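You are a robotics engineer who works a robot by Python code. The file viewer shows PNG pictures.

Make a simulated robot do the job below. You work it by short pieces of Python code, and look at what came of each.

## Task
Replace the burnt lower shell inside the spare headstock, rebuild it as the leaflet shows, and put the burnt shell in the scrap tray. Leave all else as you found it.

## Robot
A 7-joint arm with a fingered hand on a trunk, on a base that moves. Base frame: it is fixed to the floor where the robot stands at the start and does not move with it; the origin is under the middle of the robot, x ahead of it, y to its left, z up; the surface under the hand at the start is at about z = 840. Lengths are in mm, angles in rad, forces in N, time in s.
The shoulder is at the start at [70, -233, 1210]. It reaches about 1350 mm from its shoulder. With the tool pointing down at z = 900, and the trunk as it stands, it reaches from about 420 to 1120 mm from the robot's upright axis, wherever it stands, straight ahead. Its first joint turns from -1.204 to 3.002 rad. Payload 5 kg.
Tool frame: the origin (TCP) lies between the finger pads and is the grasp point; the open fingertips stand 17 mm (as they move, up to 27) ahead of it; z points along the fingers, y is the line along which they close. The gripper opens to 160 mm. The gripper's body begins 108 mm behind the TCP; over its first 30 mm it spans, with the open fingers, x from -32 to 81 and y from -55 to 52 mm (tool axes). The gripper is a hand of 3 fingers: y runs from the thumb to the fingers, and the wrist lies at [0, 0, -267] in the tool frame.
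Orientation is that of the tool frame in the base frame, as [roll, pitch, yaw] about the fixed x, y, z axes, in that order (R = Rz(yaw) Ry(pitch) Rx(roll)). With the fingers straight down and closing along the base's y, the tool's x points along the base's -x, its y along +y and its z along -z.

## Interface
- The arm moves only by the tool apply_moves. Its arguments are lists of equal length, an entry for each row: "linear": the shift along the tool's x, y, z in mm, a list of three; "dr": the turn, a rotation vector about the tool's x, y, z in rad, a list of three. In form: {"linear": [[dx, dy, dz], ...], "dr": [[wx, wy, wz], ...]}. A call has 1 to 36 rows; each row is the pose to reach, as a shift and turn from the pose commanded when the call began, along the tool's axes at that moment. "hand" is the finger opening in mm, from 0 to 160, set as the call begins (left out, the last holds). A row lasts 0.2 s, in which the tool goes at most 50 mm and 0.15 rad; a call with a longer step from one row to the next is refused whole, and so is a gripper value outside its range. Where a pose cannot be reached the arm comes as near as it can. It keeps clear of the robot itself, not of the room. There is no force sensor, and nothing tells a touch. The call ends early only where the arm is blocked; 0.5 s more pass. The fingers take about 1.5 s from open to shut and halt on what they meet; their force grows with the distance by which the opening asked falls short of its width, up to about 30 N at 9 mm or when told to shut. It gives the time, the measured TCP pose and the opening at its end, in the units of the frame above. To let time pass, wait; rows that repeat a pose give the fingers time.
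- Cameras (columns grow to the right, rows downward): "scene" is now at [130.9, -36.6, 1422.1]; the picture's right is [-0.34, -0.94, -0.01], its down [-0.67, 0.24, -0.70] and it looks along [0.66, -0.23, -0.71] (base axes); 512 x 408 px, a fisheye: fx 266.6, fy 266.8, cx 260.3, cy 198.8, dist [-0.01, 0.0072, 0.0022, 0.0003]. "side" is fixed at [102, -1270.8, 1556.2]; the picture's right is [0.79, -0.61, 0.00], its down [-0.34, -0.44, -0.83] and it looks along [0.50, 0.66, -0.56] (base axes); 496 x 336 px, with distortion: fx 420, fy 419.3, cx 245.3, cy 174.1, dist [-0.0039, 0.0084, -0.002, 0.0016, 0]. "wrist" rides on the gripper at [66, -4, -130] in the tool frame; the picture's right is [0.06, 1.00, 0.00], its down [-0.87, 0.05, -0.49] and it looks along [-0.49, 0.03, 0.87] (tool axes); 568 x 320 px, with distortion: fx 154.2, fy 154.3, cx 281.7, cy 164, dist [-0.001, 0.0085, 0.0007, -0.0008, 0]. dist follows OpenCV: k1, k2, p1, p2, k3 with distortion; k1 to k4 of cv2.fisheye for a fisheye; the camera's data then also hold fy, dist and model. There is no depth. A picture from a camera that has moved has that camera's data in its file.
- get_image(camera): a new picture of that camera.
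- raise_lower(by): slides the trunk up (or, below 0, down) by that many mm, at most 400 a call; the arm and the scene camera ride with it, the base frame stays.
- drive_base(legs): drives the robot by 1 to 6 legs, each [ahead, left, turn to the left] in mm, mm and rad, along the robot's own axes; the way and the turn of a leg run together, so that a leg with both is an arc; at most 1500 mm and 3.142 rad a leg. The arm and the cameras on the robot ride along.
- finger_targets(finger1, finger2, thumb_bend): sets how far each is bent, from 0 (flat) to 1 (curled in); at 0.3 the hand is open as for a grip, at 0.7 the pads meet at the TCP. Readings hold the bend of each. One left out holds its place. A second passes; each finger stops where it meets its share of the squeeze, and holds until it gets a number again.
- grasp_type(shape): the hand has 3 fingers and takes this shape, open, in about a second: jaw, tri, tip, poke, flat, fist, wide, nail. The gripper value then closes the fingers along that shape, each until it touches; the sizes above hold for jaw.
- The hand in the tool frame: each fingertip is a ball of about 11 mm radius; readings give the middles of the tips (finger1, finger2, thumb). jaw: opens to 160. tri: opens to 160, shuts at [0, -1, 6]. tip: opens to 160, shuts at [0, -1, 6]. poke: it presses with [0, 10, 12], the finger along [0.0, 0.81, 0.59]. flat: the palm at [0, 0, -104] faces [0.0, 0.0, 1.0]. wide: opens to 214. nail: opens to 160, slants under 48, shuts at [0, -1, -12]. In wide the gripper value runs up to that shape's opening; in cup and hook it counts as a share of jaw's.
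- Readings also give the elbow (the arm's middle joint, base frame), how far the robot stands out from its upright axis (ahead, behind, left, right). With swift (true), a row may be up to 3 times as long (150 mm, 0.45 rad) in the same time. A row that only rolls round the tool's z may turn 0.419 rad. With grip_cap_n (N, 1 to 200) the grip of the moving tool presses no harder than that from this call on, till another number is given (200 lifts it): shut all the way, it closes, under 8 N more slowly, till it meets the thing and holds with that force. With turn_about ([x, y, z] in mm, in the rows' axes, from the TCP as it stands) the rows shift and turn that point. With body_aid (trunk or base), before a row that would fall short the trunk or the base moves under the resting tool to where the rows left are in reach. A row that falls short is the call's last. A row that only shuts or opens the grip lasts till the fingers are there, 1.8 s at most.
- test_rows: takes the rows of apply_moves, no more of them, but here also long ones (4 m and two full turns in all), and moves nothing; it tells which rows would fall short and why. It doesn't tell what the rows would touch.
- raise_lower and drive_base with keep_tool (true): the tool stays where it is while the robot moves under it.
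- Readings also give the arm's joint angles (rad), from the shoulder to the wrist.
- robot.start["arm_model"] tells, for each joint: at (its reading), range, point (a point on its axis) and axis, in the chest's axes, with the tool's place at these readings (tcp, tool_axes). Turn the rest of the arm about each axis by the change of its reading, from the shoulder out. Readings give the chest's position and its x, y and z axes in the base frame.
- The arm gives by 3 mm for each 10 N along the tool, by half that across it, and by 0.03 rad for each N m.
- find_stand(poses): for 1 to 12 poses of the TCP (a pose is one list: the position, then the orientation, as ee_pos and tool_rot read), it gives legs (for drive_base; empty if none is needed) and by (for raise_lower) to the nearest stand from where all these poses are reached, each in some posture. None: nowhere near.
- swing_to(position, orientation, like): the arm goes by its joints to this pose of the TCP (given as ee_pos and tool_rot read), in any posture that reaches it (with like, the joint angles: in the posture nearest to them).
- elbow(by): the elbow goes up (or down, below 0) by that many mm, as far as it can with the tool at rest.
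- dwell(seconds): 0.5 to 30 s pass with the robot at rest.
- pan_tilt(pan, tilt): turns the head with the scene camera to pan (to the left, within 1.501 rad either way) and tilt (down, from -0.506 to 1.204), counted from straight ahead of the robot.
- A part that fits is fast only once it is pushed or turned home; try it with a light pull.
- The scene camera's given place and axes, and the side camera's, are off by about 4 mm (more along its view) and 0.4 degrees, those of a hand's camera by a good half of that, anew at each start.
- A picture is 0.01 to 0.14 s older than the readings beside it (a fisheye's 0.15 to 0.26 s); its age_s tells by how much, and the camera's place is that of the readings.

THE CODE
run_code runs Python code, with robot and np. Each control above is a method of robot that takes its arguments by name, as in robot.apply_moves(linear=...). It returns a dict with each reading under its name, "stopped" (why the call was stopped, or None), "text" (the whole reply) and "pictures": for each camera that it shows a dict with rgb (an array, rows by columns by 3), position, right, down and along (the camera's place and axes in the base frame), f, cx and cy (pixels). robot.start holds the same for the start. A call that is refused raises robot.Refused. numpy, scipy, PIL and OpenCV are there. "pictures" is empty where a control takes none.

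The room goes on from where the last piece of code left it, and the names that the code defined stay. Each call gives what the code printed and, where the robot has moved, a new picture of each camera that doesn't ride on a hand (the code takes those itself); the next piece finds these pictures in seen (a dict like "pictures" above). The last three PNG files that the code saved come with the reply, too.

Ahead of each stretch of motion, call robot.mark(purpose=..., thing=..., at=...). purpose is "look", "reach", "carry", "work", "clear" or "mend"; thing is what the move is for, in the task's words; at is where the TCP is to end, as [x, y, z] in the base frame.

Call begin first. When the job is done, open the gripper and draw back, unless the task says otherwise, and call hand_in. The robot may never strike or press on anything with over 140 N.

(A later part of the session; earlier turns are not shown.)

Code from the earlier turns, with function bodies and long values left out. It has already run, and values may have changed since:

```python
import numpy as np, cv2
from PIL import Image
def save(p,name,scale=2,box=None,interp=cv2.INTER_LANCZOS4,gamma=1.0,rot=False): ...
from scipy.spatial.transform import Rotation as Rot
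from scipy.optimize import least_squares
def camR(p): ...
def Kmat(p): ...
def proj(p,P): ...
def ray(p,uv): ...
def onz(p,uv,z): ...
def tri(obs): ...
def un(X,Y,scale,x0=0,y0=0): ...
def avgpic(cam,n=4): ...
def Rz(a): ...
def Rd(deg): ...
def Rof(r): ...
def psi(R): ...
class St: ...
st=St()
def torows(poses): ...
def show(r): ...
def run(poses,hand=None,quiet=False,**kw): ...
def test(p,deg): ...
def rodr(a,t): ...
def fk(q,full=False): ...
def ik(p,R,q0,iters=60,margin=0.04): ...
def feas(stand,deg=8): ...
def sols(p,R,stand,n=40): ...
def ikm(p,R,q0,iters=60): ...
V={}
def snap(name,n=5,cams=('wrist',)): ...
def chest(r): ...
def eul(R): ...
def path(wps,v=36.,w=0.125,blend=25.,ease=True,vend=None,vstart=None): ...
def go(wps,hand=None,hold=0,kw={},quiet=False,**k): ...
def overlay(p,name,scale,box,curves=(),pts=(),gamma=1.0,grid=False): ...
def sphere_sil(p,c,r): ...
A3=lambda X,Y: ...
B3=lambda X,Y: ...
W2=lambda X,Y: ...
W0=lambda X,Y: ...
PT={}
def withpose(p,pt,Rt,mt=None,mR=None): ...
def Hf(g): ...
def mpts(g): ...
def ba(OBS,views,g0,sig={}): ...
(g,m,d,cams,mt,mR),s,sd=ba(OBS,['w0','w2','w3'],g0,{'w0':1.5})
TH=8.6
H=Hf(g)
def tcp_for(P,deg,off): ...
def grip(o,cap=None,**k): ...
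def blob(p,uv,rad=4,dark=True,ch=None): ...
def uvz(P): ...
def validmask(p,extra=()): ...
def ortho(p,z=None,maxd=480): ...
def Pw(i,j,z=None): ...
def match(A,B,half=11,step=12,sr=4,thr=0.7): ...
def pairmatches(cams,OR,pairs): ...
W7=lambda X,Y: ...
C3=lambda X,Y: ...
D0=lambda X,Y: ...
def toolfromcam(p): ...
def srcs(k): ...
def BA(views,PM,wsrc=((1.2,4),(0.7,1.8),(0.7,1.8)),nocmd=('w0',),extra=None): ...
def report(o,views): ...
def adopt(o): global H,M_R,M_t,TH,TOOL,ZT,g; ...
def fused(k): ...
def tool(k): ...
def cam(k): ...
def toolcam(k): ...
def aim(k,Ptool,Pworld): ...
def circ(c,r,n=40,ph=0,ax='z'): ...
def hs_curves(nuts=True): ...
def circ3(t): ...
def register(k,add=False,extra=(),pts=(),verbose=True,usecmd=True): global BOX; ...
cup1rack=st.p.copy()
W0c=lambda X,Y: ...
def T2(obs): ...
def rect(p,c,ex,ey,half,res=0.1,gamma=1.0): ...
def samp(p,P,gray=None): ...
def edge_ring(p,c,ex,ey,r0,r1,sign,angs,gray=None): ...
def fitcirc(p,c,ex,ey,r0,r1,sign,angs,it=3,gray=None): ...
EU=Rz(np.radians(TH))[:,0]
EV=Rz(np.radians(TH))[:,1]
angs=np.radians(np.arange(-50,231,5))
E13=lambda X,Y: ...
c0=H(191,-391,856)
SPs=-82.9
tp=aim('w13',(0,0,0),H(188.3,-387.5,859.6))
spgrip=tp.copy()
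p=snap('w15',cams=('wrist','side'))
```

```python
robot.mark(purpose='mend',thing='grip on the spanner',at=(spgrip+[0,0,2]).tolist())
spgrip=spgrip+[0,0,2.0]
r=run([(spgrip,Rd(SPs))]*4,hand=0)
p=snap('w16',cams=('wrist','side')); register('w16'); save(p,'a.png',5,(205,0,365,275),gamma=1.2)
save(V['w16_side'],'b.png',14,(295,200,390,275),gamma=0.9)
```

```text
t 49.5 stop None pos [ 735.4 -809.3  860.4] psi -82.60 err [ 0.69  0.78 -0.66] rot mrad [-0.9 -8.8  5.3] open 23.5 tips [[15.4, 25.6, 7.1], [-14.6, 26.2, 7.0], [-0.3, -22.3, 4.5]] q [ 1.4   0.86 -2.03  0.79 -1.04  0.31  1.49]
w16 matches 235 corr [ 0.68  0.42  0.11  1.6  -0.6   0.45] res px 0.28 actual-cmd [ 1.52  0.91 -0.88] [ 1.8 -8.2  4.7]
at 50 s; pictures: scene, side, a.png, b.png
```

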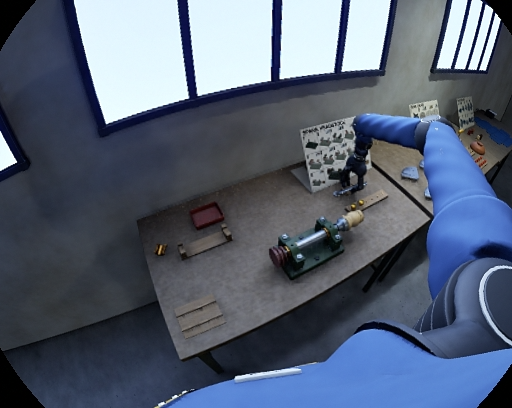

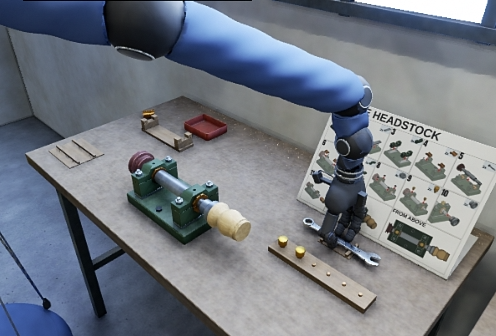

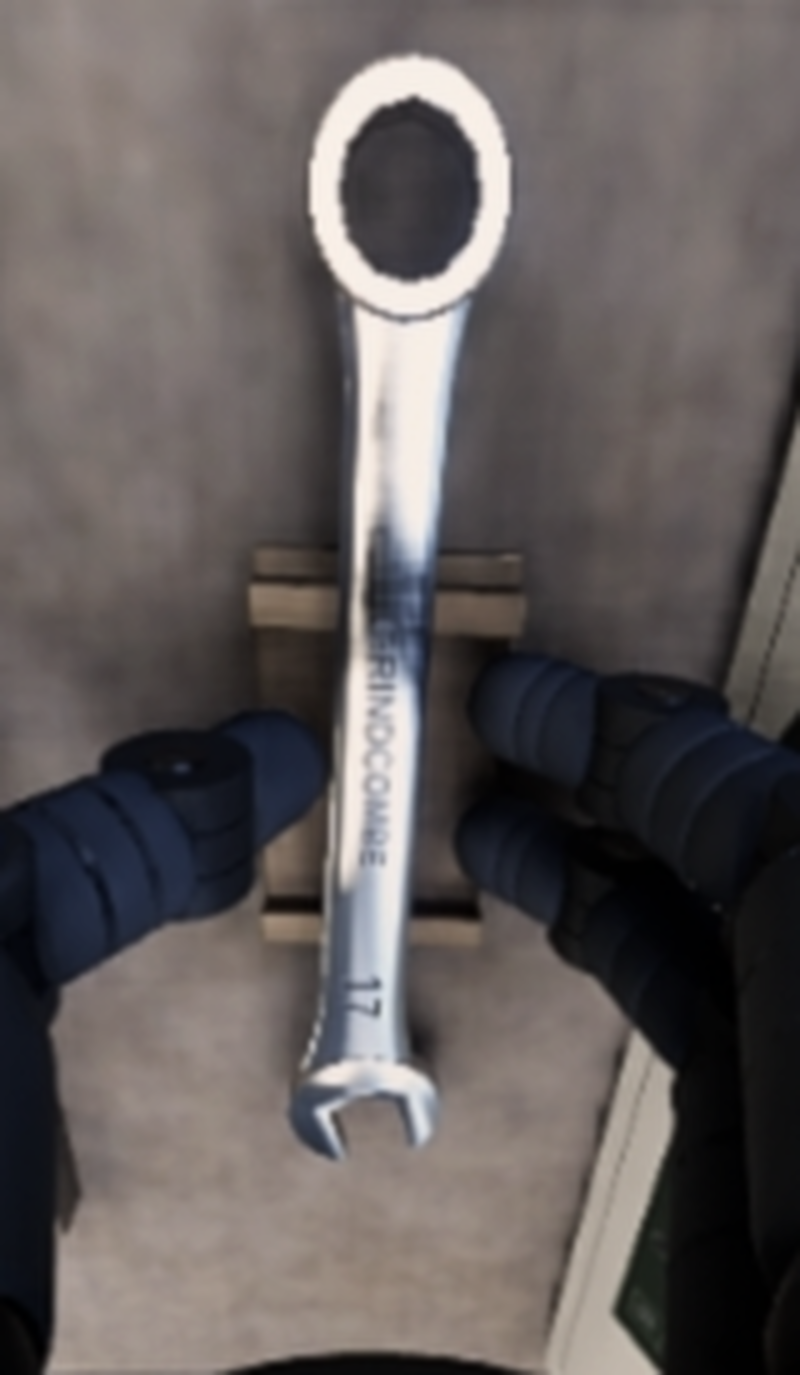

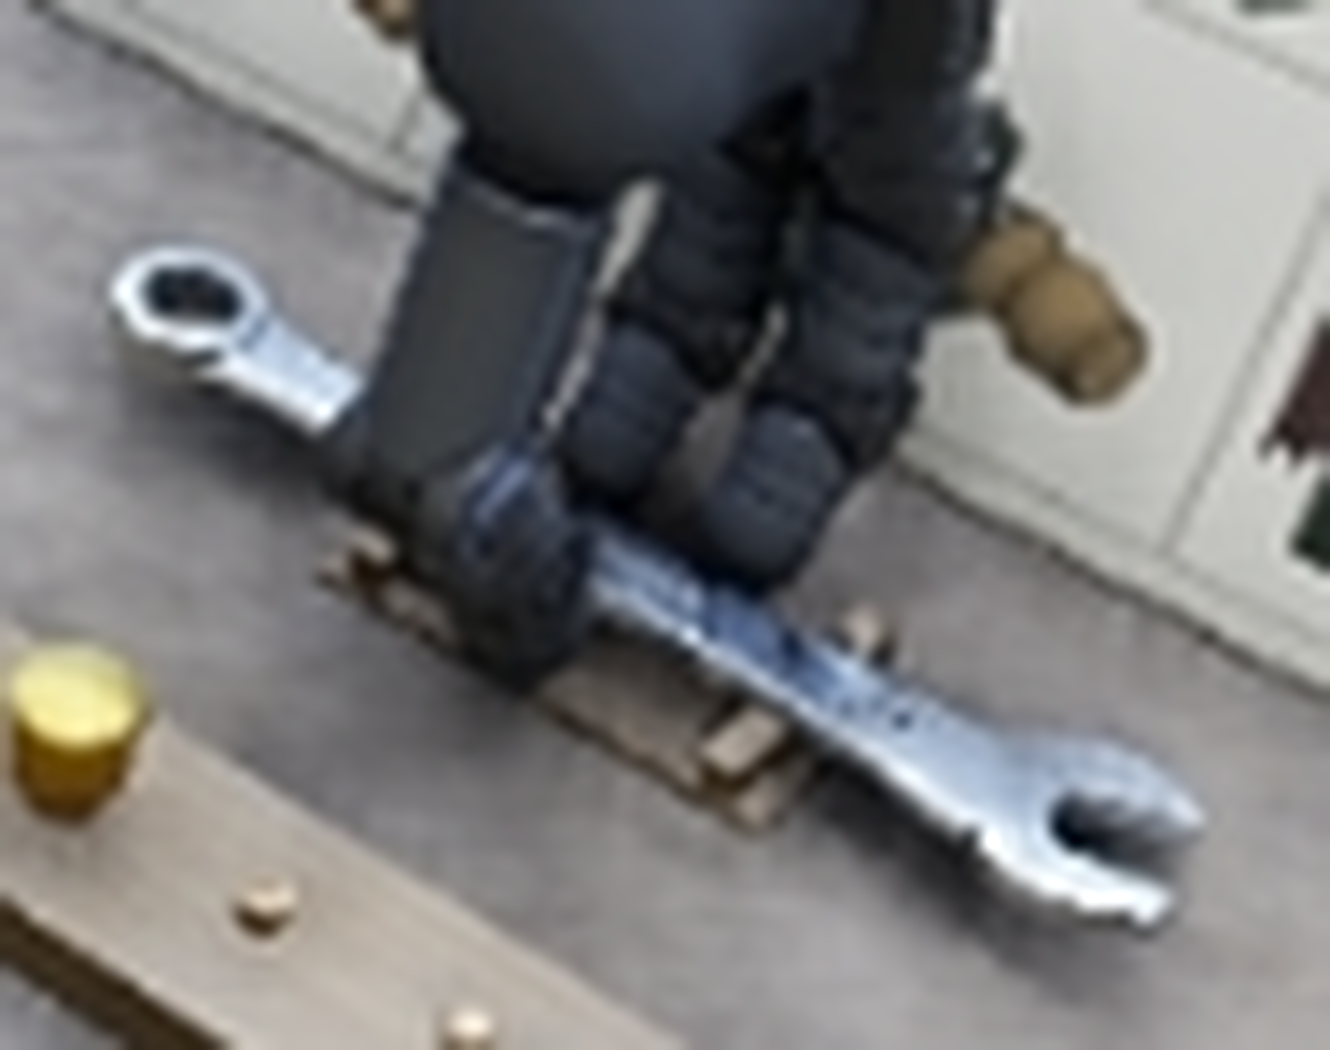

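```python
def Rx(deg): return Rot.from_euler('x',deg,degrees=True).as_matrix()
def Ry(deg): return Rot.from_euler('y',deg,degrees=True).as_matrix()
Rsp=Rd(SPs)@Rx(-2.0)
tp=np.r_[spgrip[:2]-0.7*EU[:2],861.5]
r=run([(tp,Rsp)]*3,hand=33)
snap('w17'); register('w17')
pt,Rt=tool('w17'); print('tips',[uvz(pt+Rt@t) for t in V['w17']['tips']])
```

```text
t 51.3 stop None pos [ 734.4 -809.8  862.5] psi -82.88 err [0.38 0.38 1.  ] rot mrad [-0.8 -1.8  0.3] open 35.2 tips [[14.5, 26.2, 5.8], [-14.2, 27.4, 5.5], [-0.3, -28.8, 5.1]] q [ 1.4   0.89 -2.01  0.84 -1.01  0.28  1.51]
w17 matches 218 corr [ 0.16  0.64  0.27  1.05 -0.26  0.21] res px 0.25 actual-cmd [1.07 0.96 0.42] [-0.1 -1.  -0.6]
tips [array([ 214.82, -372.14,  857.06]), array([ 215.3 , -400.86,  857.41]), array([ 159.48, -385.58,  855.79])]
at 51 s; pictures: scene, side
```

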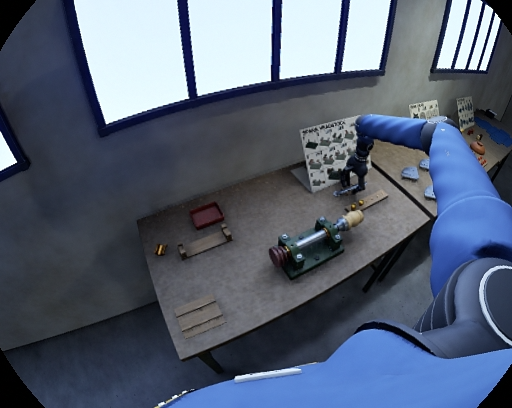

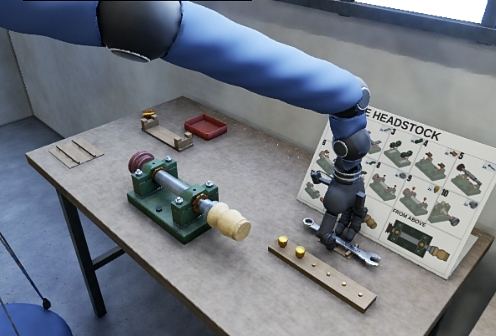

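```python
spgrip=tp-[0,0,0.9]
r=run([(spgrip,Rsp)]*5,hand=0,grip_cap_n=7)
p=snap('w18',cams=('wrist',)); register('w18'); save(p,'a.png',5,(205,0,365,275),gamma=1.2)
pt,Rt=tool('w18'); print('tips',[uvz(pt+Rt@t) for t in V['w18']['tips']])
```

```text
t 53.2 stop None pos [ 734.6 -808.   862.7] psi -82.82 err [0.58 2.18 2.1 ] rot mrad [-2.8 -2.   1.3] open 14.3 tips [[15.3, 13.2, 5.7], [-15.2, 15.1, 5.4], [-0.5, -22.4, 4.7]] q [ 1.4   0.89 -2.01  0.84 -1.01  0.28  1.51]
w18 matches 210 corr [ 0.28  0.73 -0.18  0.79 -0.47 -0.39] res px 0.32 actual-cmd [1.36 1.68 0.68] [-1.3 -2.8 -0.6]
tips [array([ 202.25, -370.36,  856.05]), array([ 203.38, -400.9 ,  856.47]), array([ 166.26, -385.28,  855.74])]
at 53 s; pictures: scene, side, a.png
```

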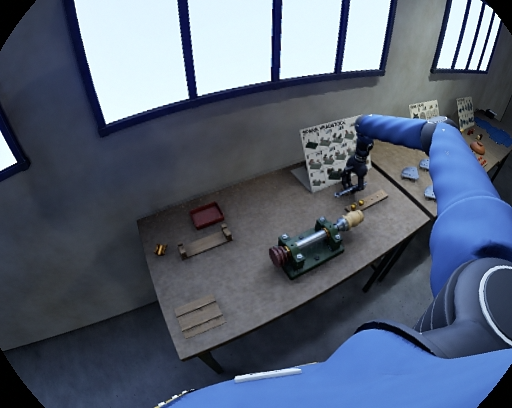

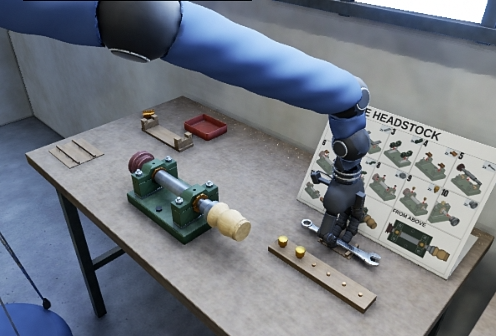

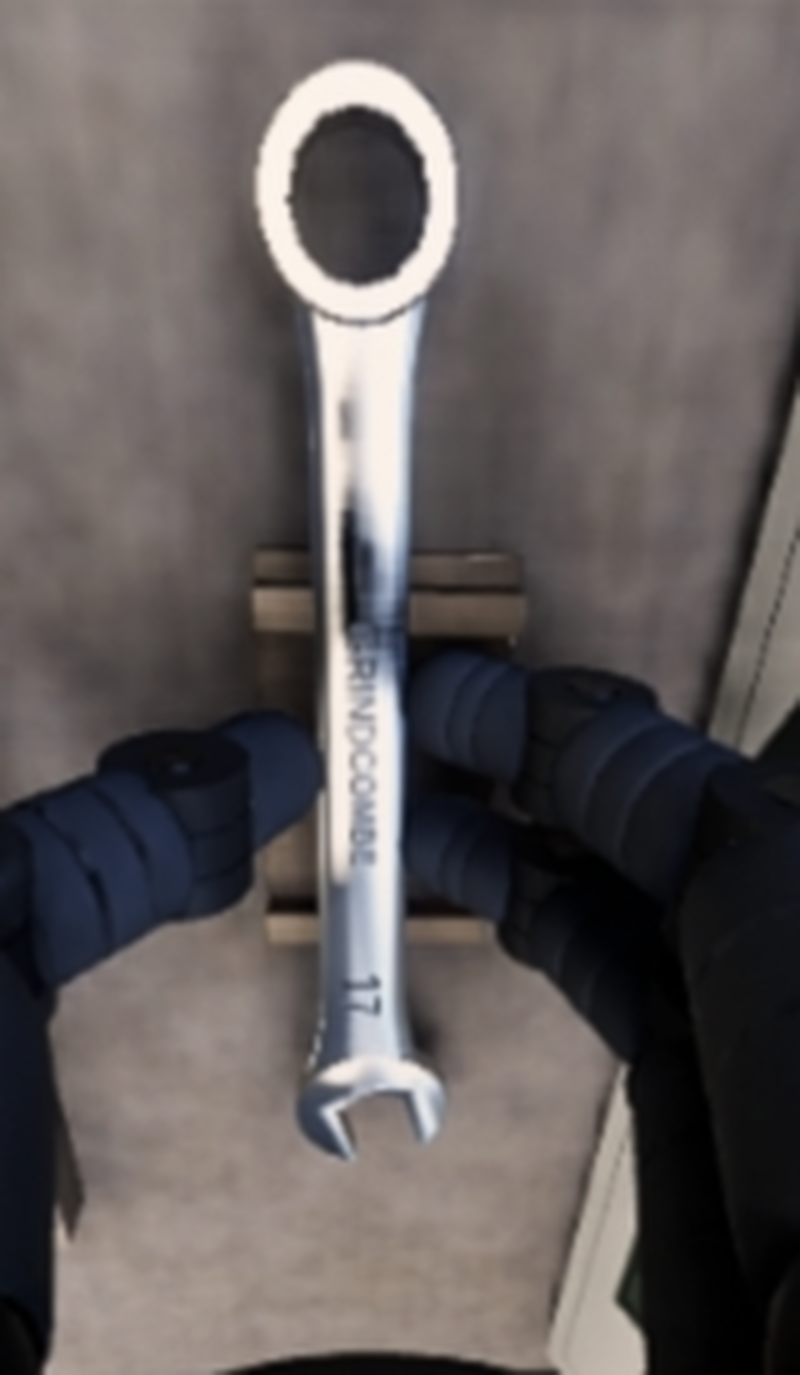

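```python
robot.mark(purpose='carry',thing='spanner to the nuts',at=(spgrip+[0,0,40]).tolist())
r=run([(spgrip,Rsp)]*2+[(spgrip+[0,0,z],Rsp) for z in (2,6,14,26,36,40)],hand=0,grip_cap_n=200)
p=snap('w19',cams=('wrist','side')); register('w19'); save(p,'a.png',5,(205,0,365,275),gamma=1.2)
save(V['w19_side'],'b.png',14,(295,190,400,265),gamma=0.9)
```

```text
t 55.3 stop None pos [ 734.8 -810.2  900.5] psi -82.88 err [ 0.78 -0.02 -0.1 ] rot mrad [-0.8 -1.8  0.3] open 13.7 tips [[14.8, 12.5, 6.3], [-14.9, 13.4, 6.3], [0.2, -21.4, 4.0]] q [ 1.47  0.92 -2.04  0.9  -1.05  0.27  1.52]
w19 matches 316 corr [ 0.24  0.85  0.14  1.   -0.06 -0.35] res px 0.22 actual-cmd [ 1.19  0.78 -0.11] [ 0.3 -1.8 -1. ]
at 55 s; pictures: scene, side, a.png, b.png
```

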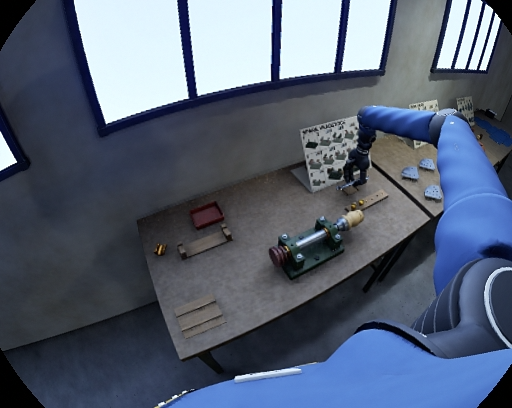

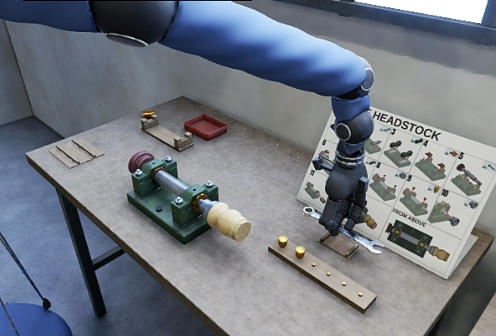

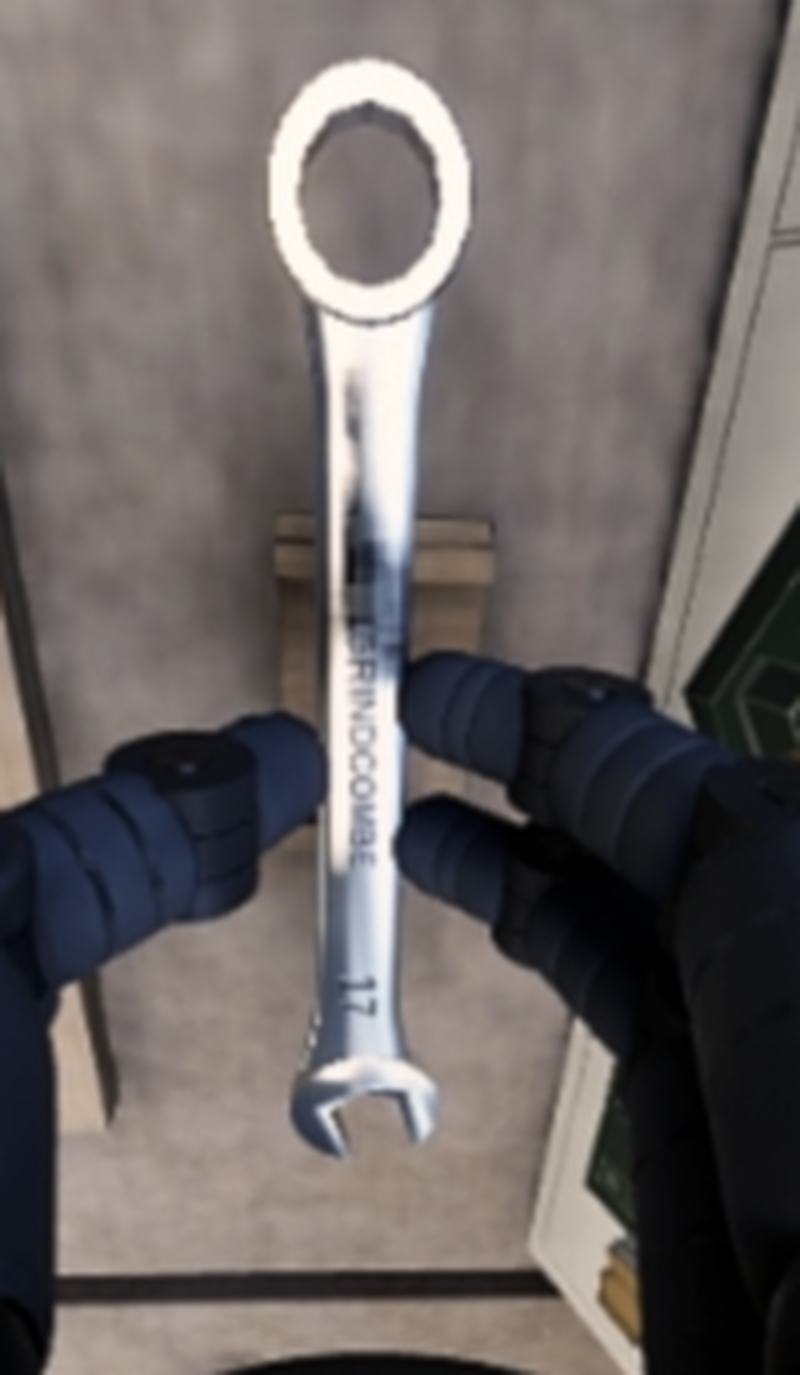

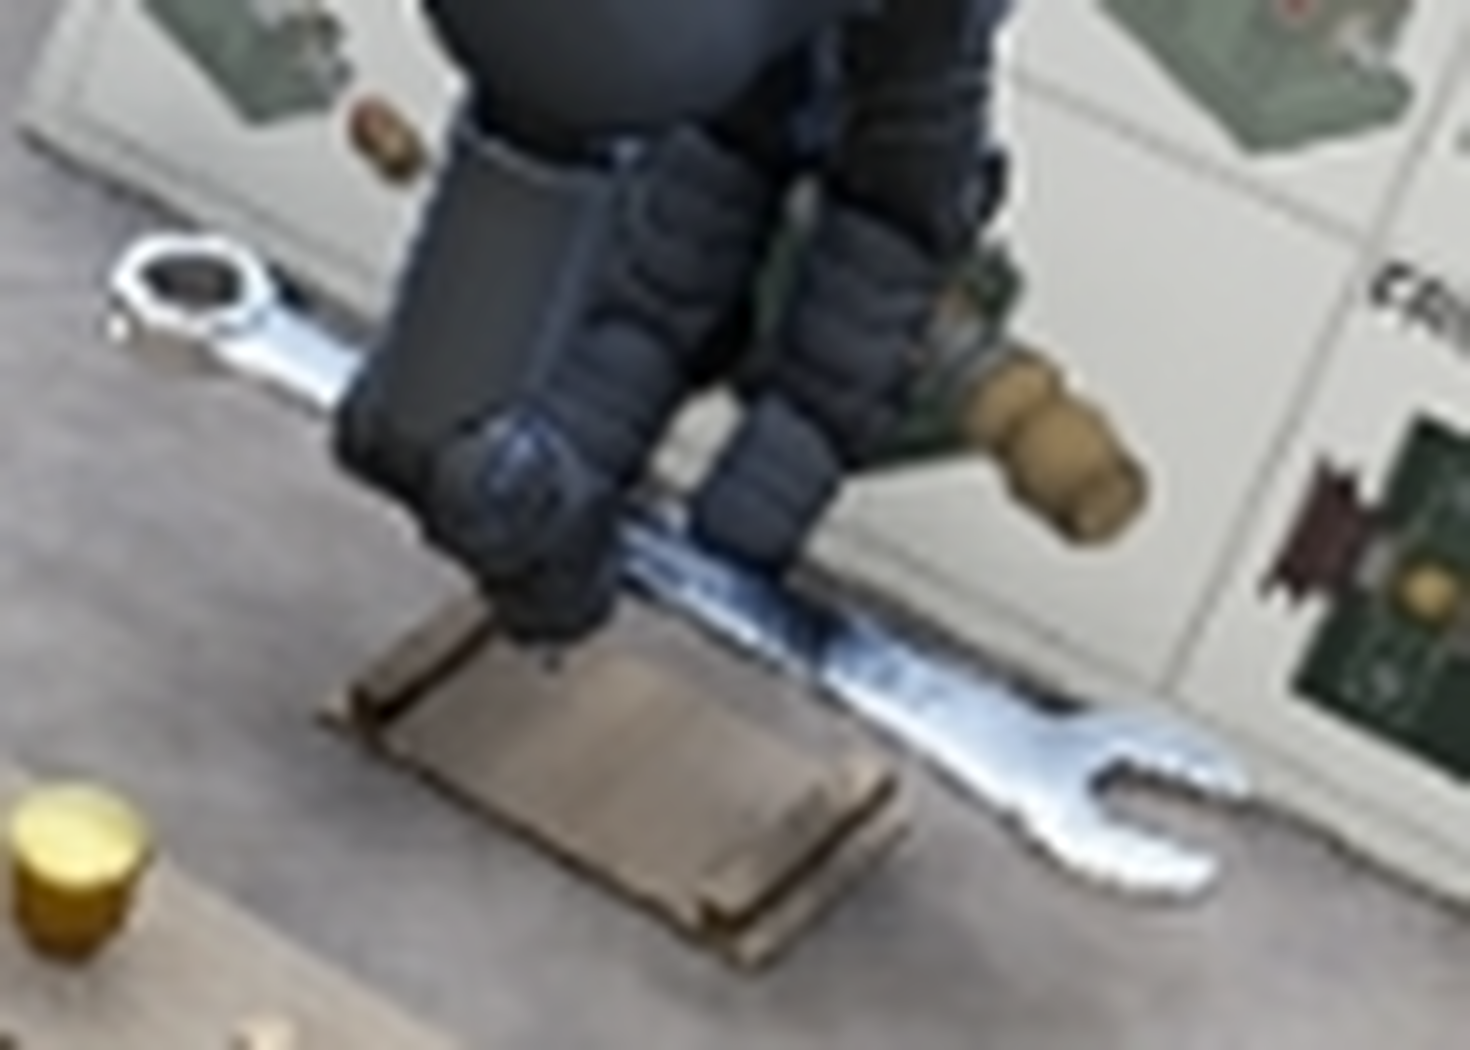

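```python
TX,TY,TZ=np.eye(3)
def ringfit(k,z=1.7,roll=2.0,c0=(89,-5)):
    Rs=Rx(roll); ex,ey=Rs[:,0],Rs[:,1]
    tc=toolcam(k); angs=np.radians(np.arange(-130,131,4))
    c,rr,e=fitcirc(tc,[c0[0],c0[1],z],ex,ey,11.5,16.5,-1,angs)
    a2=np.radians(np.arange(0,360,2)); ci,ri,ei=fitcirc(tc,c,ex,ey,7.0,11.5,1,a2)
    ph=np.angle((ei*np.exp(12j*a2)).sum())/12; amp=2*abs((ei*np.exp(12j*a2)).mean())
    return c,rr,ci,ri,np.degrees(ph),amp
for k in ['w14','w18','w19']:
    pt,Rt=tool(k); z=pt[2]-859.6 if k!='w19' else 1.7
    print(k,ringfit(k,z,0 if k=='w14' else 2,(89,-5 if k!='w14' else 0)))
Image.fromarray(rect(toolcam('w19'),[89,-5,1.7],Rx(2)[:,1],TX,18,0.04,1.6)).save('a.png')
Image.fromarray(rect(toolcam('w19'),[-5,-5,4],TX,-Rx(2)[:,1],(120,35),0.16,1.2)).save('b.png')
```

```text
w14 (array([89.29, -0.12, -0.77]), np.float64(13.535548202563882), array([89.36, -0.12, -0.77]), np.float64(9.472212589886732), np.float64(-0.31845499357602186), np.float64(0.09847988056286985))
w18 (array([87.97, -8.05,  1.57]), np.float64(13.570778020406063), array([88.  , -7.92,  1.57]), np.float64(9.4619453912864), np.float64(-3.525140035647066), np.float64(0.11270430440614693))
w19 (array([88.21, -6.49,  1.65]), np.float64(13.64715233755729), array([88.2 , -6.51,  1.65]), np.float64(9.624698996167341), np.float64(-3.321260420794739), np.float64(0.1306850086681055))
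at 55 s; pictures: a.png, b.png
```

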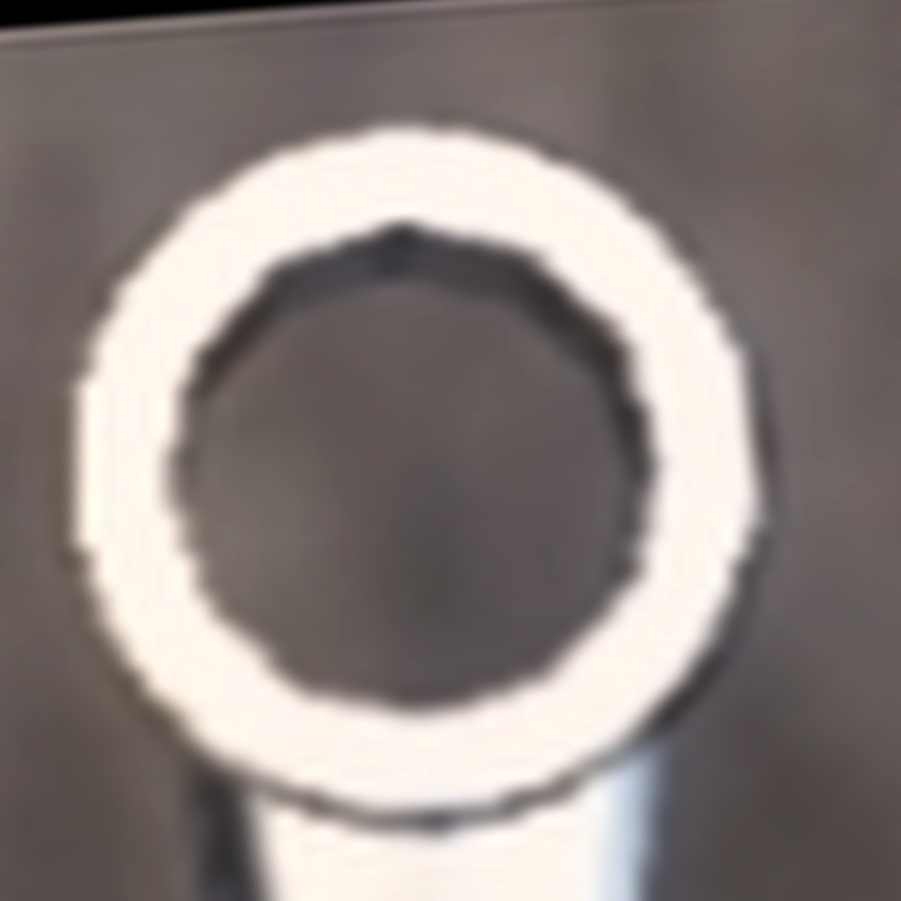

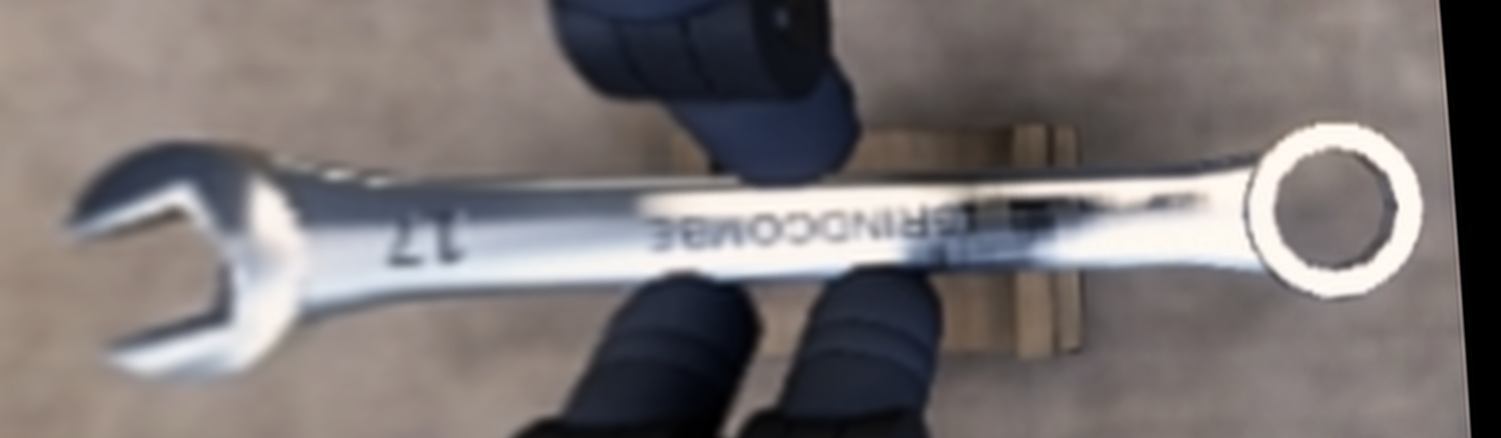

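```python
def Rzd(deg): return Rot.from_euler('z',deg,degrees=True).as_matrix()
SP=St(); SP.R=Rx(3.3)@Rzd(-1.9); SP.top=np.array([88.2,-6.5,1.65]); SP.h=11.
def sp_pose(Pb,alpha):
    R=Rd(TH+alpha)@SP.R.T; cb=SP.top+SP.h*SP.R[:,2]
    return np.asarray(Pb,float)-R@cb,R
NUT={'N1':(-1,1),'N2':(1,1),'N3':(-1,-1),'N4':(1,-1)}
def stud(n,z): su,sv=NUT[n]; return H(su*g['s'],sv*g['b'],z)
def testposes(poses):
    lin,dr=torows(poses); return robot.test_rows(linear=lin,dr=dr)['text']
print(testposes([sp_pose(stud('N4',990),-60),sp_pose(stud('N4',938),-60)]+[sp_pose(stud('N4',938),a) for a in range(-45,76,15)]))
ph,Rh=sp_pose(stud('N4',955),-60)
robot.mark(purpose='carry',thing='spanner to the far front nut',at=ph.tolist())
r=go([(st.p+[-8,5,95],st.R),(ph+[0,0,35],Rh),(ph,Rh)],blend=35,hold=1)
p=snap('w20',cams=('wrist','side')); register('w20'); save(p,'a.png',2.5)
print(ringfit('w20',1.65,3.3,(88.2,-6.5)))
overlay(cam('w20'),'b.png',12,(235,0,335,100),hs_curves(),gamma=1.0)
save(V['w20_side'],'c.png',9,(150,140,310,260),gamma=0.9)
```

```text
every row is in reach
fingertips at the last pose, as now bent (base frame): [[544.0, -457.0, 946.0], [548.0, -427.0, 946.0], [579.0, -447.0, 946.0]]
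t 58.7 stop None pos [ 609.9 -597.6  967.3] psi -53.57 err [ 0.07  1.67 -0.72] rot mrad [ 4.2  4.4 -2.2] open 13.8 tips [[14.8, 12.5, 6.3], [-14.9, 13.4, 6.3], [0.2, -21.4, 4.0]] q [ 1.65  1.13 -2.04  1.69 -1.11 -0.01  1.48]
w20 matches 193 corr [-0.05 -0.33 -0.35  1.43 -0.08  0.9 ] res px 0.2 actual-cmd [ 0.56  0.33 -0.72] [ 5.9  3.5 -2.1]
(array([88.07, -6.11,  1.67]), np.float64(13.873466779501518), array([88.59, -6.01,  1.68]), np.float64(9.397436722478941), np.float64(-1.3029899634513156), np.float64(0.17973533371033434))
at 59 s; pictures: scene, side, a.png, b.png, c.png
```

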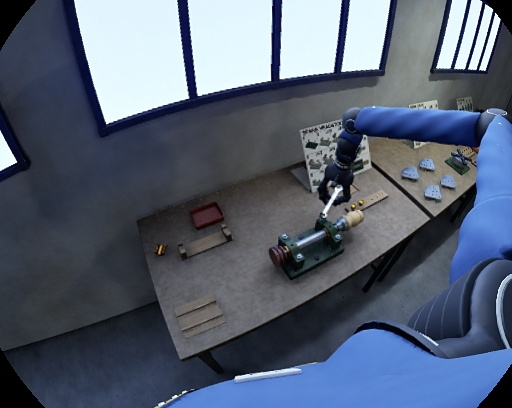

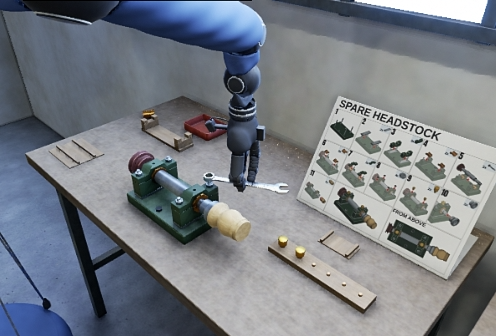

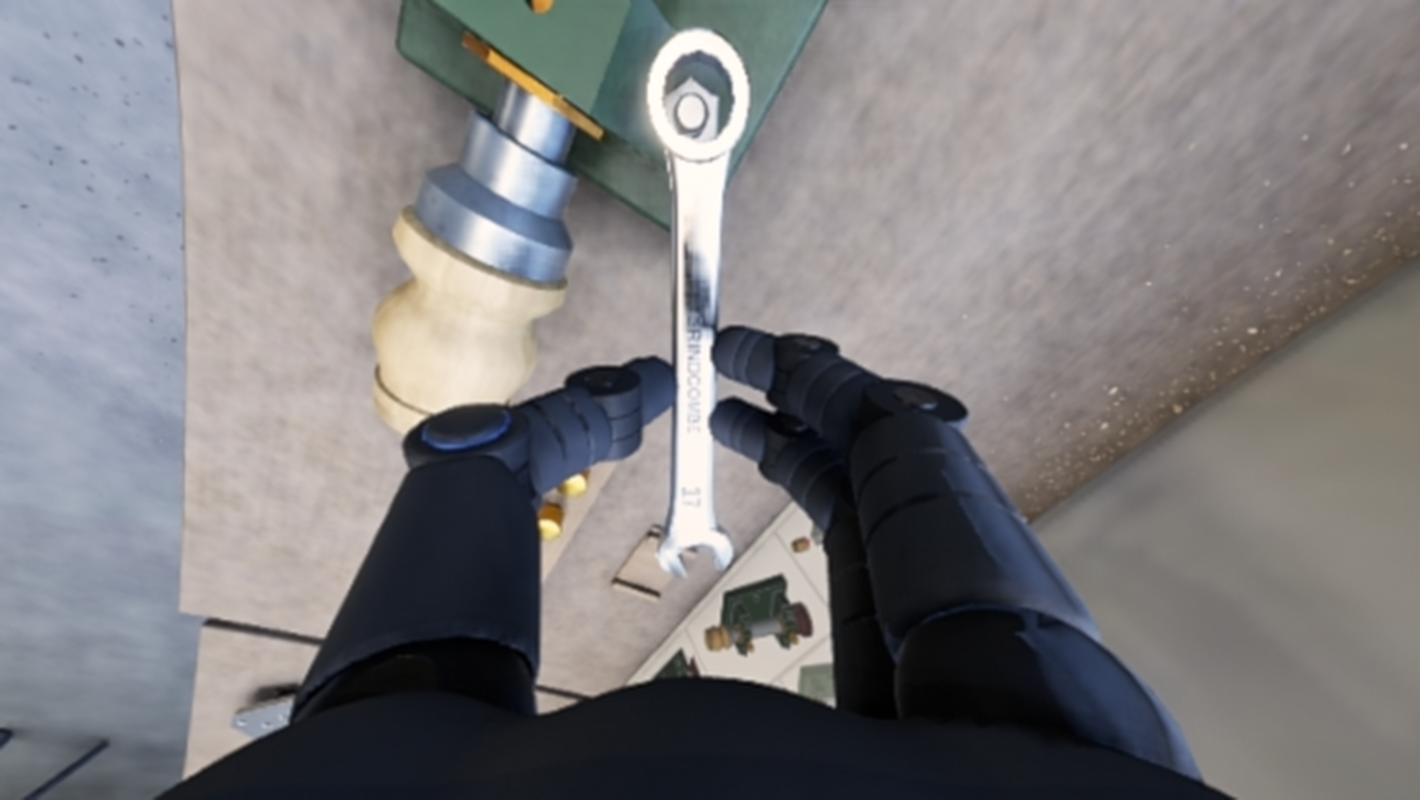

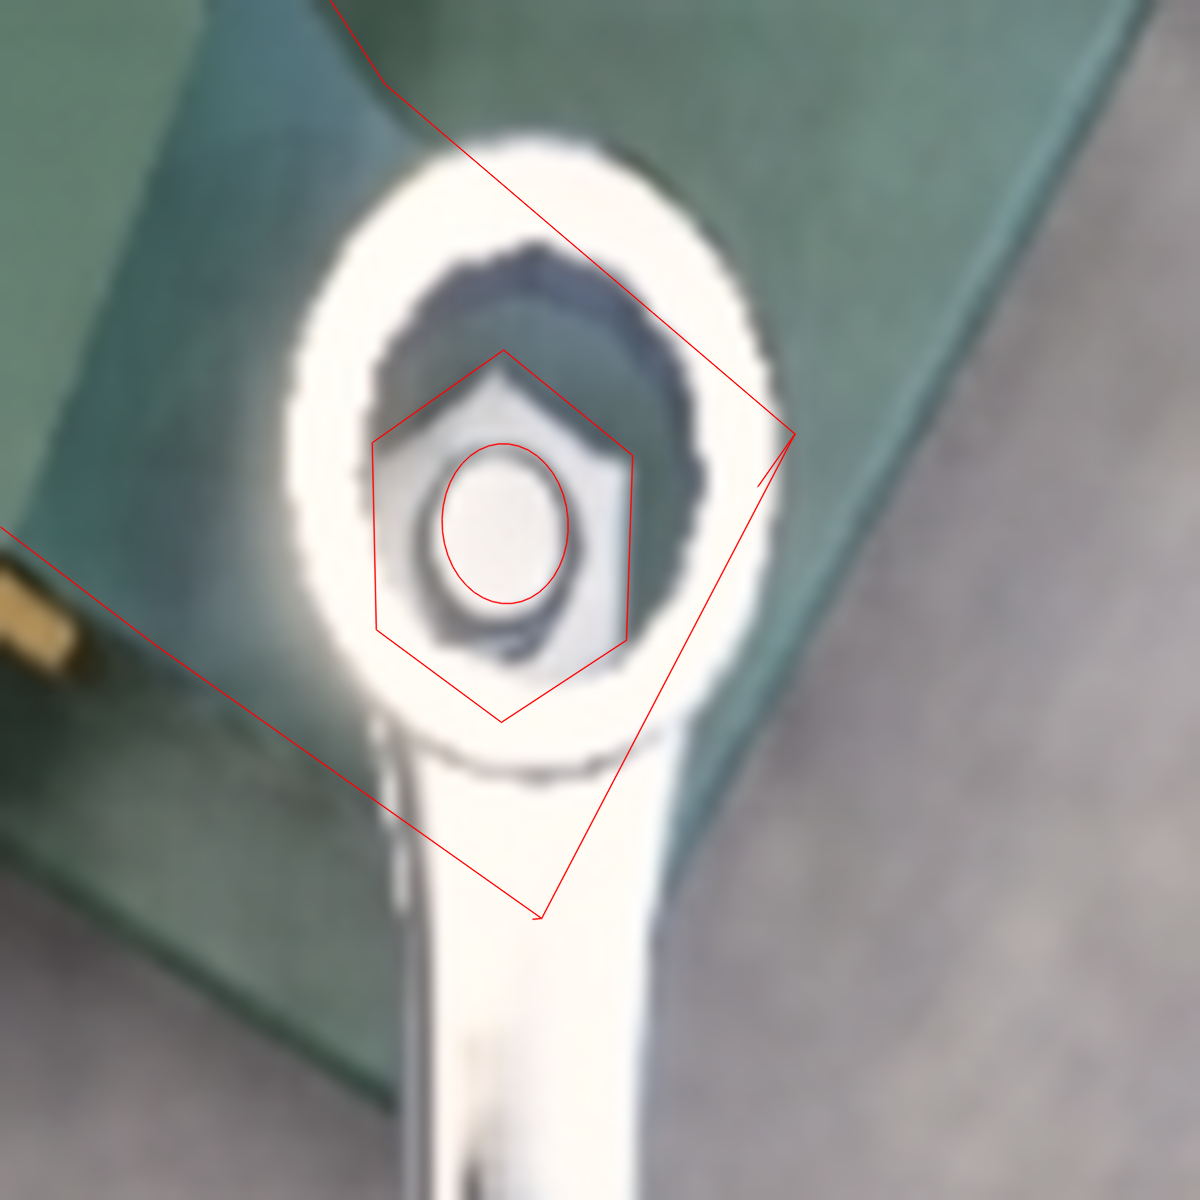

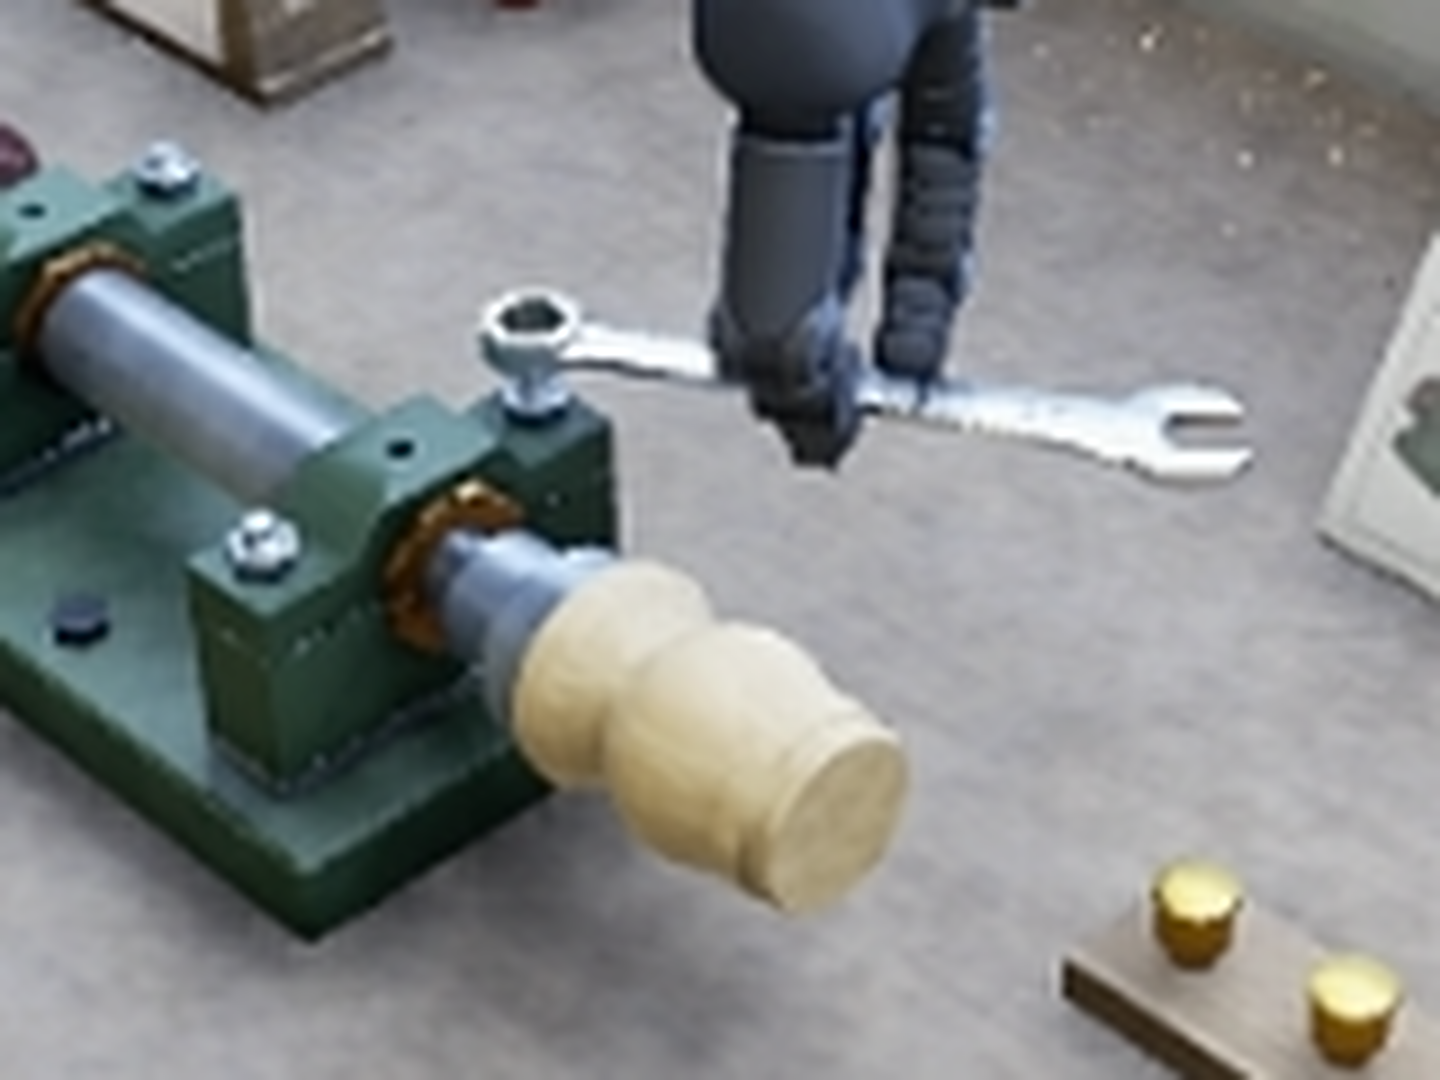

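```python
def hexfit(p,c,ph,ap=8.5,ex=None,ey=None,sides=range(6),vis=None,it=4,span=1.8,sign=-1):
    ex=EU if ex is None else ex; ey=EV if ey is None else ey
    c=np.array(c,float); gray=p['rgb'].astype(np.float32).mean(2); rs=np.arange(-span,span,0.05)
    for i in range(it):
        A=[];b=[];W=[]
        for s in sides:
            a=np.radians(ph+30+60*s); n=np.cos(a)*ex+np.sin(a)*ey; t=-np.sin(a)*ex+np.cos(a)*ey
            for l in np.linspace(-3.3,3.3,7):
                P=c+n*ap+t*l
                if vis is not None and not (vis(P+n*1.2) and vis(P-n*1.0)): continue
                I=samp(p,P+rs[:,None]*n,gray); gr=np.gradient(I)*sign; k=gr.argmax()
                if gr[k]/0.05<15: continue
                wv=np.clip(gr-0.5*gr[k],0,None)*(np.abs(rs-rs[k])<1.2); d=(wv*rs).sum()/wv.sum()
                A.append([np.cos(a),np.sin(a),-l,1]); b.append(d)
        A=np.array(A);b=np.array(b)
        if len(b)<6: return None
        x=least_squares(lambda x:np.r_[(A@x-b)/0.15,(ap+x[3]-8.55)/0.08],np.zeros(4),loss='soft_l1').x
        c=c+x[0]*ex+x[1]*ey; ph+=np.degrees(x[2]); ap+=x[3]
    return c,ph,ap,len(b),np.std(A@x-b)
def through_ring(k):
    tc=toolcam(k); pt,Rt=tool(k); o=tc['position']
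    def vis(P):
        Q=Rt.T@(P-pt)
        for h in (0,SP.h):
            c=SP.top+h*SP.R[:,2]; n=SP.R[:,2]; X=o+(Q-o)*((c-o)@n)/((Q-o)@n)
            if np.linalg.norm(X-c)>8.9: return False
        return True
    return vis
def nutlook(k,n,ph=0,zn=None,ring=True):
    zn=g['zn'] if zn is None else zn
    c,rr,e=fitcirc(cam(k),stud(n,g['zstud']),EU,EV,2.5,5.6,-1,np.radians(np.arange(0,360,10)))
    hf=hexfit(cam(k),np.r_[c[:2],zn],ph,vis=through_ring(k) if ring else None)
    print(n,'stud',uvz(c),'r %.2f'%rr,'hex',None if hf is None else (uvz(hf[0]),'phase %.1f ap %.2f n %d sd %.2f'%hf[1:]))
    return c,hf
c,hf=nutlook('w20','N4')
for k,n in [('w3','N3'),('w3','N4'),('w4','N3'),('w9','N1'),('w2','N3'),('w2','N4'),('w3','N1')]: print(k,end=' '); nutlook(k,n,ring=False)
pt,Rt=tool('w20'); print('ring bottom',uvz(pt+Rt@(SP.top+SP.h*SP.R[:,2])),'axis',(Rt@SP.R)[:,2]@Rz(np.radians(TH)),'alpha',psi(Rt@SP.R)-TH)
```

```text
N4 stud [ 48.   -85.94 951.17] r 4.01 hex (array([ 48.33, -86.31, 944.51]), 'phase 1.3 ap 8.48 n 18 sd 0.06')
w3 N3 stud [-48.29 -84.93 951.17] r 3.84 hex (array([-47.76, -84.92, 944.51]), 'phase -0.3 ap 8.35 n 42 sd 0.08')
w3 N4 stud [ 48.65 -85.15 951.17] r 4.54 hex (array([ 48.04, -85.34, 944.51]), 'phase 0.1 ap 8.48 n 42 sd 0.18')
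w4 N3 stud [-48.28 -85.07 951.17] r 3.91 hex (array([-47.82, -85.  , 944.51]), 'phase -0.9 ap 8.33 n 42 sd 0.09')
w9 N1 stud [-48.09  83.63 951.17] r 4.76 hex (array([-47.19,  84.71, 944.51]), 'phase -0.9 ap 8.55 n 42 sd 0.11')
w2 N3 stud [-48.24 -85.31 951.17] r 3.47 hex (array([-47.71, -84.99, 944.51]), 'phase -0.2 ap 8.54 n 42 sd 0.14')
w2 N4 stud [ 49.15 -84.44 951.17] r 4.69 hex (array([ 48.22, -85.42, 944.51]), 'phase -1.1 ap 8.55 n 42 sd 0.23')
w3 N1 stud [-47.68  85.72 951.17] r 3.89 hex (array([-47.37,  85.37, 944.51]), 'phase -0.3 ap 8.63 n 39 sd 0.23')
ring bottom [ 48.69 -84.63 954.87] axis [-0.    0.01 -1.  ] alpha -60.12046542586272
at 59 s; pictures: none, as the robot has not moved
```

```python
SP.top=np.array([88.2,-6.2,1.65])
def ringbottom(k): 
    pt,Rt=tool(k); return pt+Rt@(SP.top+SP.h*SP.R[:,2])
def cmd_ringbottom(): return st.p+st.R@(SP.top+SP.h*SP.R[:,2])
nutc=(c+2*hf[0])/3
err=ringbottom('w20')-cmd_ringbottom(); print(err)
ph,Rh=sp_pose(np.r_[nutc[:2],946.8]-err,-59.3)
robot.mark(purpose='work',thing='set the spanner on the far front nut',at=(ph-[0,0,9]).tolist())
r=go([(ph,Rh)],v=5,hold=1)
p=snap('w21'); register('w21')
c,hf=nutlook('w21','N4'); print('ring',uvz(ringbottom('w21')),psi(tool('w21')[1]@SP.R)-TH,ringfit('w21',1.65,3.3,(88.2,-6.5)))
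overlay(cam('w21'),'b.png',12,(235,0,335,100),[],gamma=1.3);
```

```text
[ 0.66  0.53 -0.12]
t 60.1 stop None pos [ 610.4 -599.5  958.9] psi -52.53 err [ 0.23  0.85 -1.03] rot mrad [ 5.6 -0.7  3.5] open 13.8 tips [[14.8, 12.5, 6.3], [-14.9, 13.4, 6.3], [0.2, -21.4, 4.0]] q [ 1.63  1.13 -2.04  1.68 -1.1  -0.02  1.45]
w21 matches 199 corr [-0.36 -0.81 -0.21  1.67 -0.15  0.15] res px 0.25 actual-cmd [ 0.55 -0.58 -0.81] [ 6.  -0.5  3.3]
N4 stud [ 48.24 -85.82 951.17] r 4.00 hex None
ring [ 47.72 -87.36 946.48] -59.111377515827755 (array([88.01, -6.1 ,  1.67]), np.float64(13.905710751404925), array([88.17, -6.07,  1.68]), np.float64(9.674490444452267), np.float64(-3.8269686870267035), np.float64(0.11021710122950723))
at 60 s; pictures: scene, side, b.png
```

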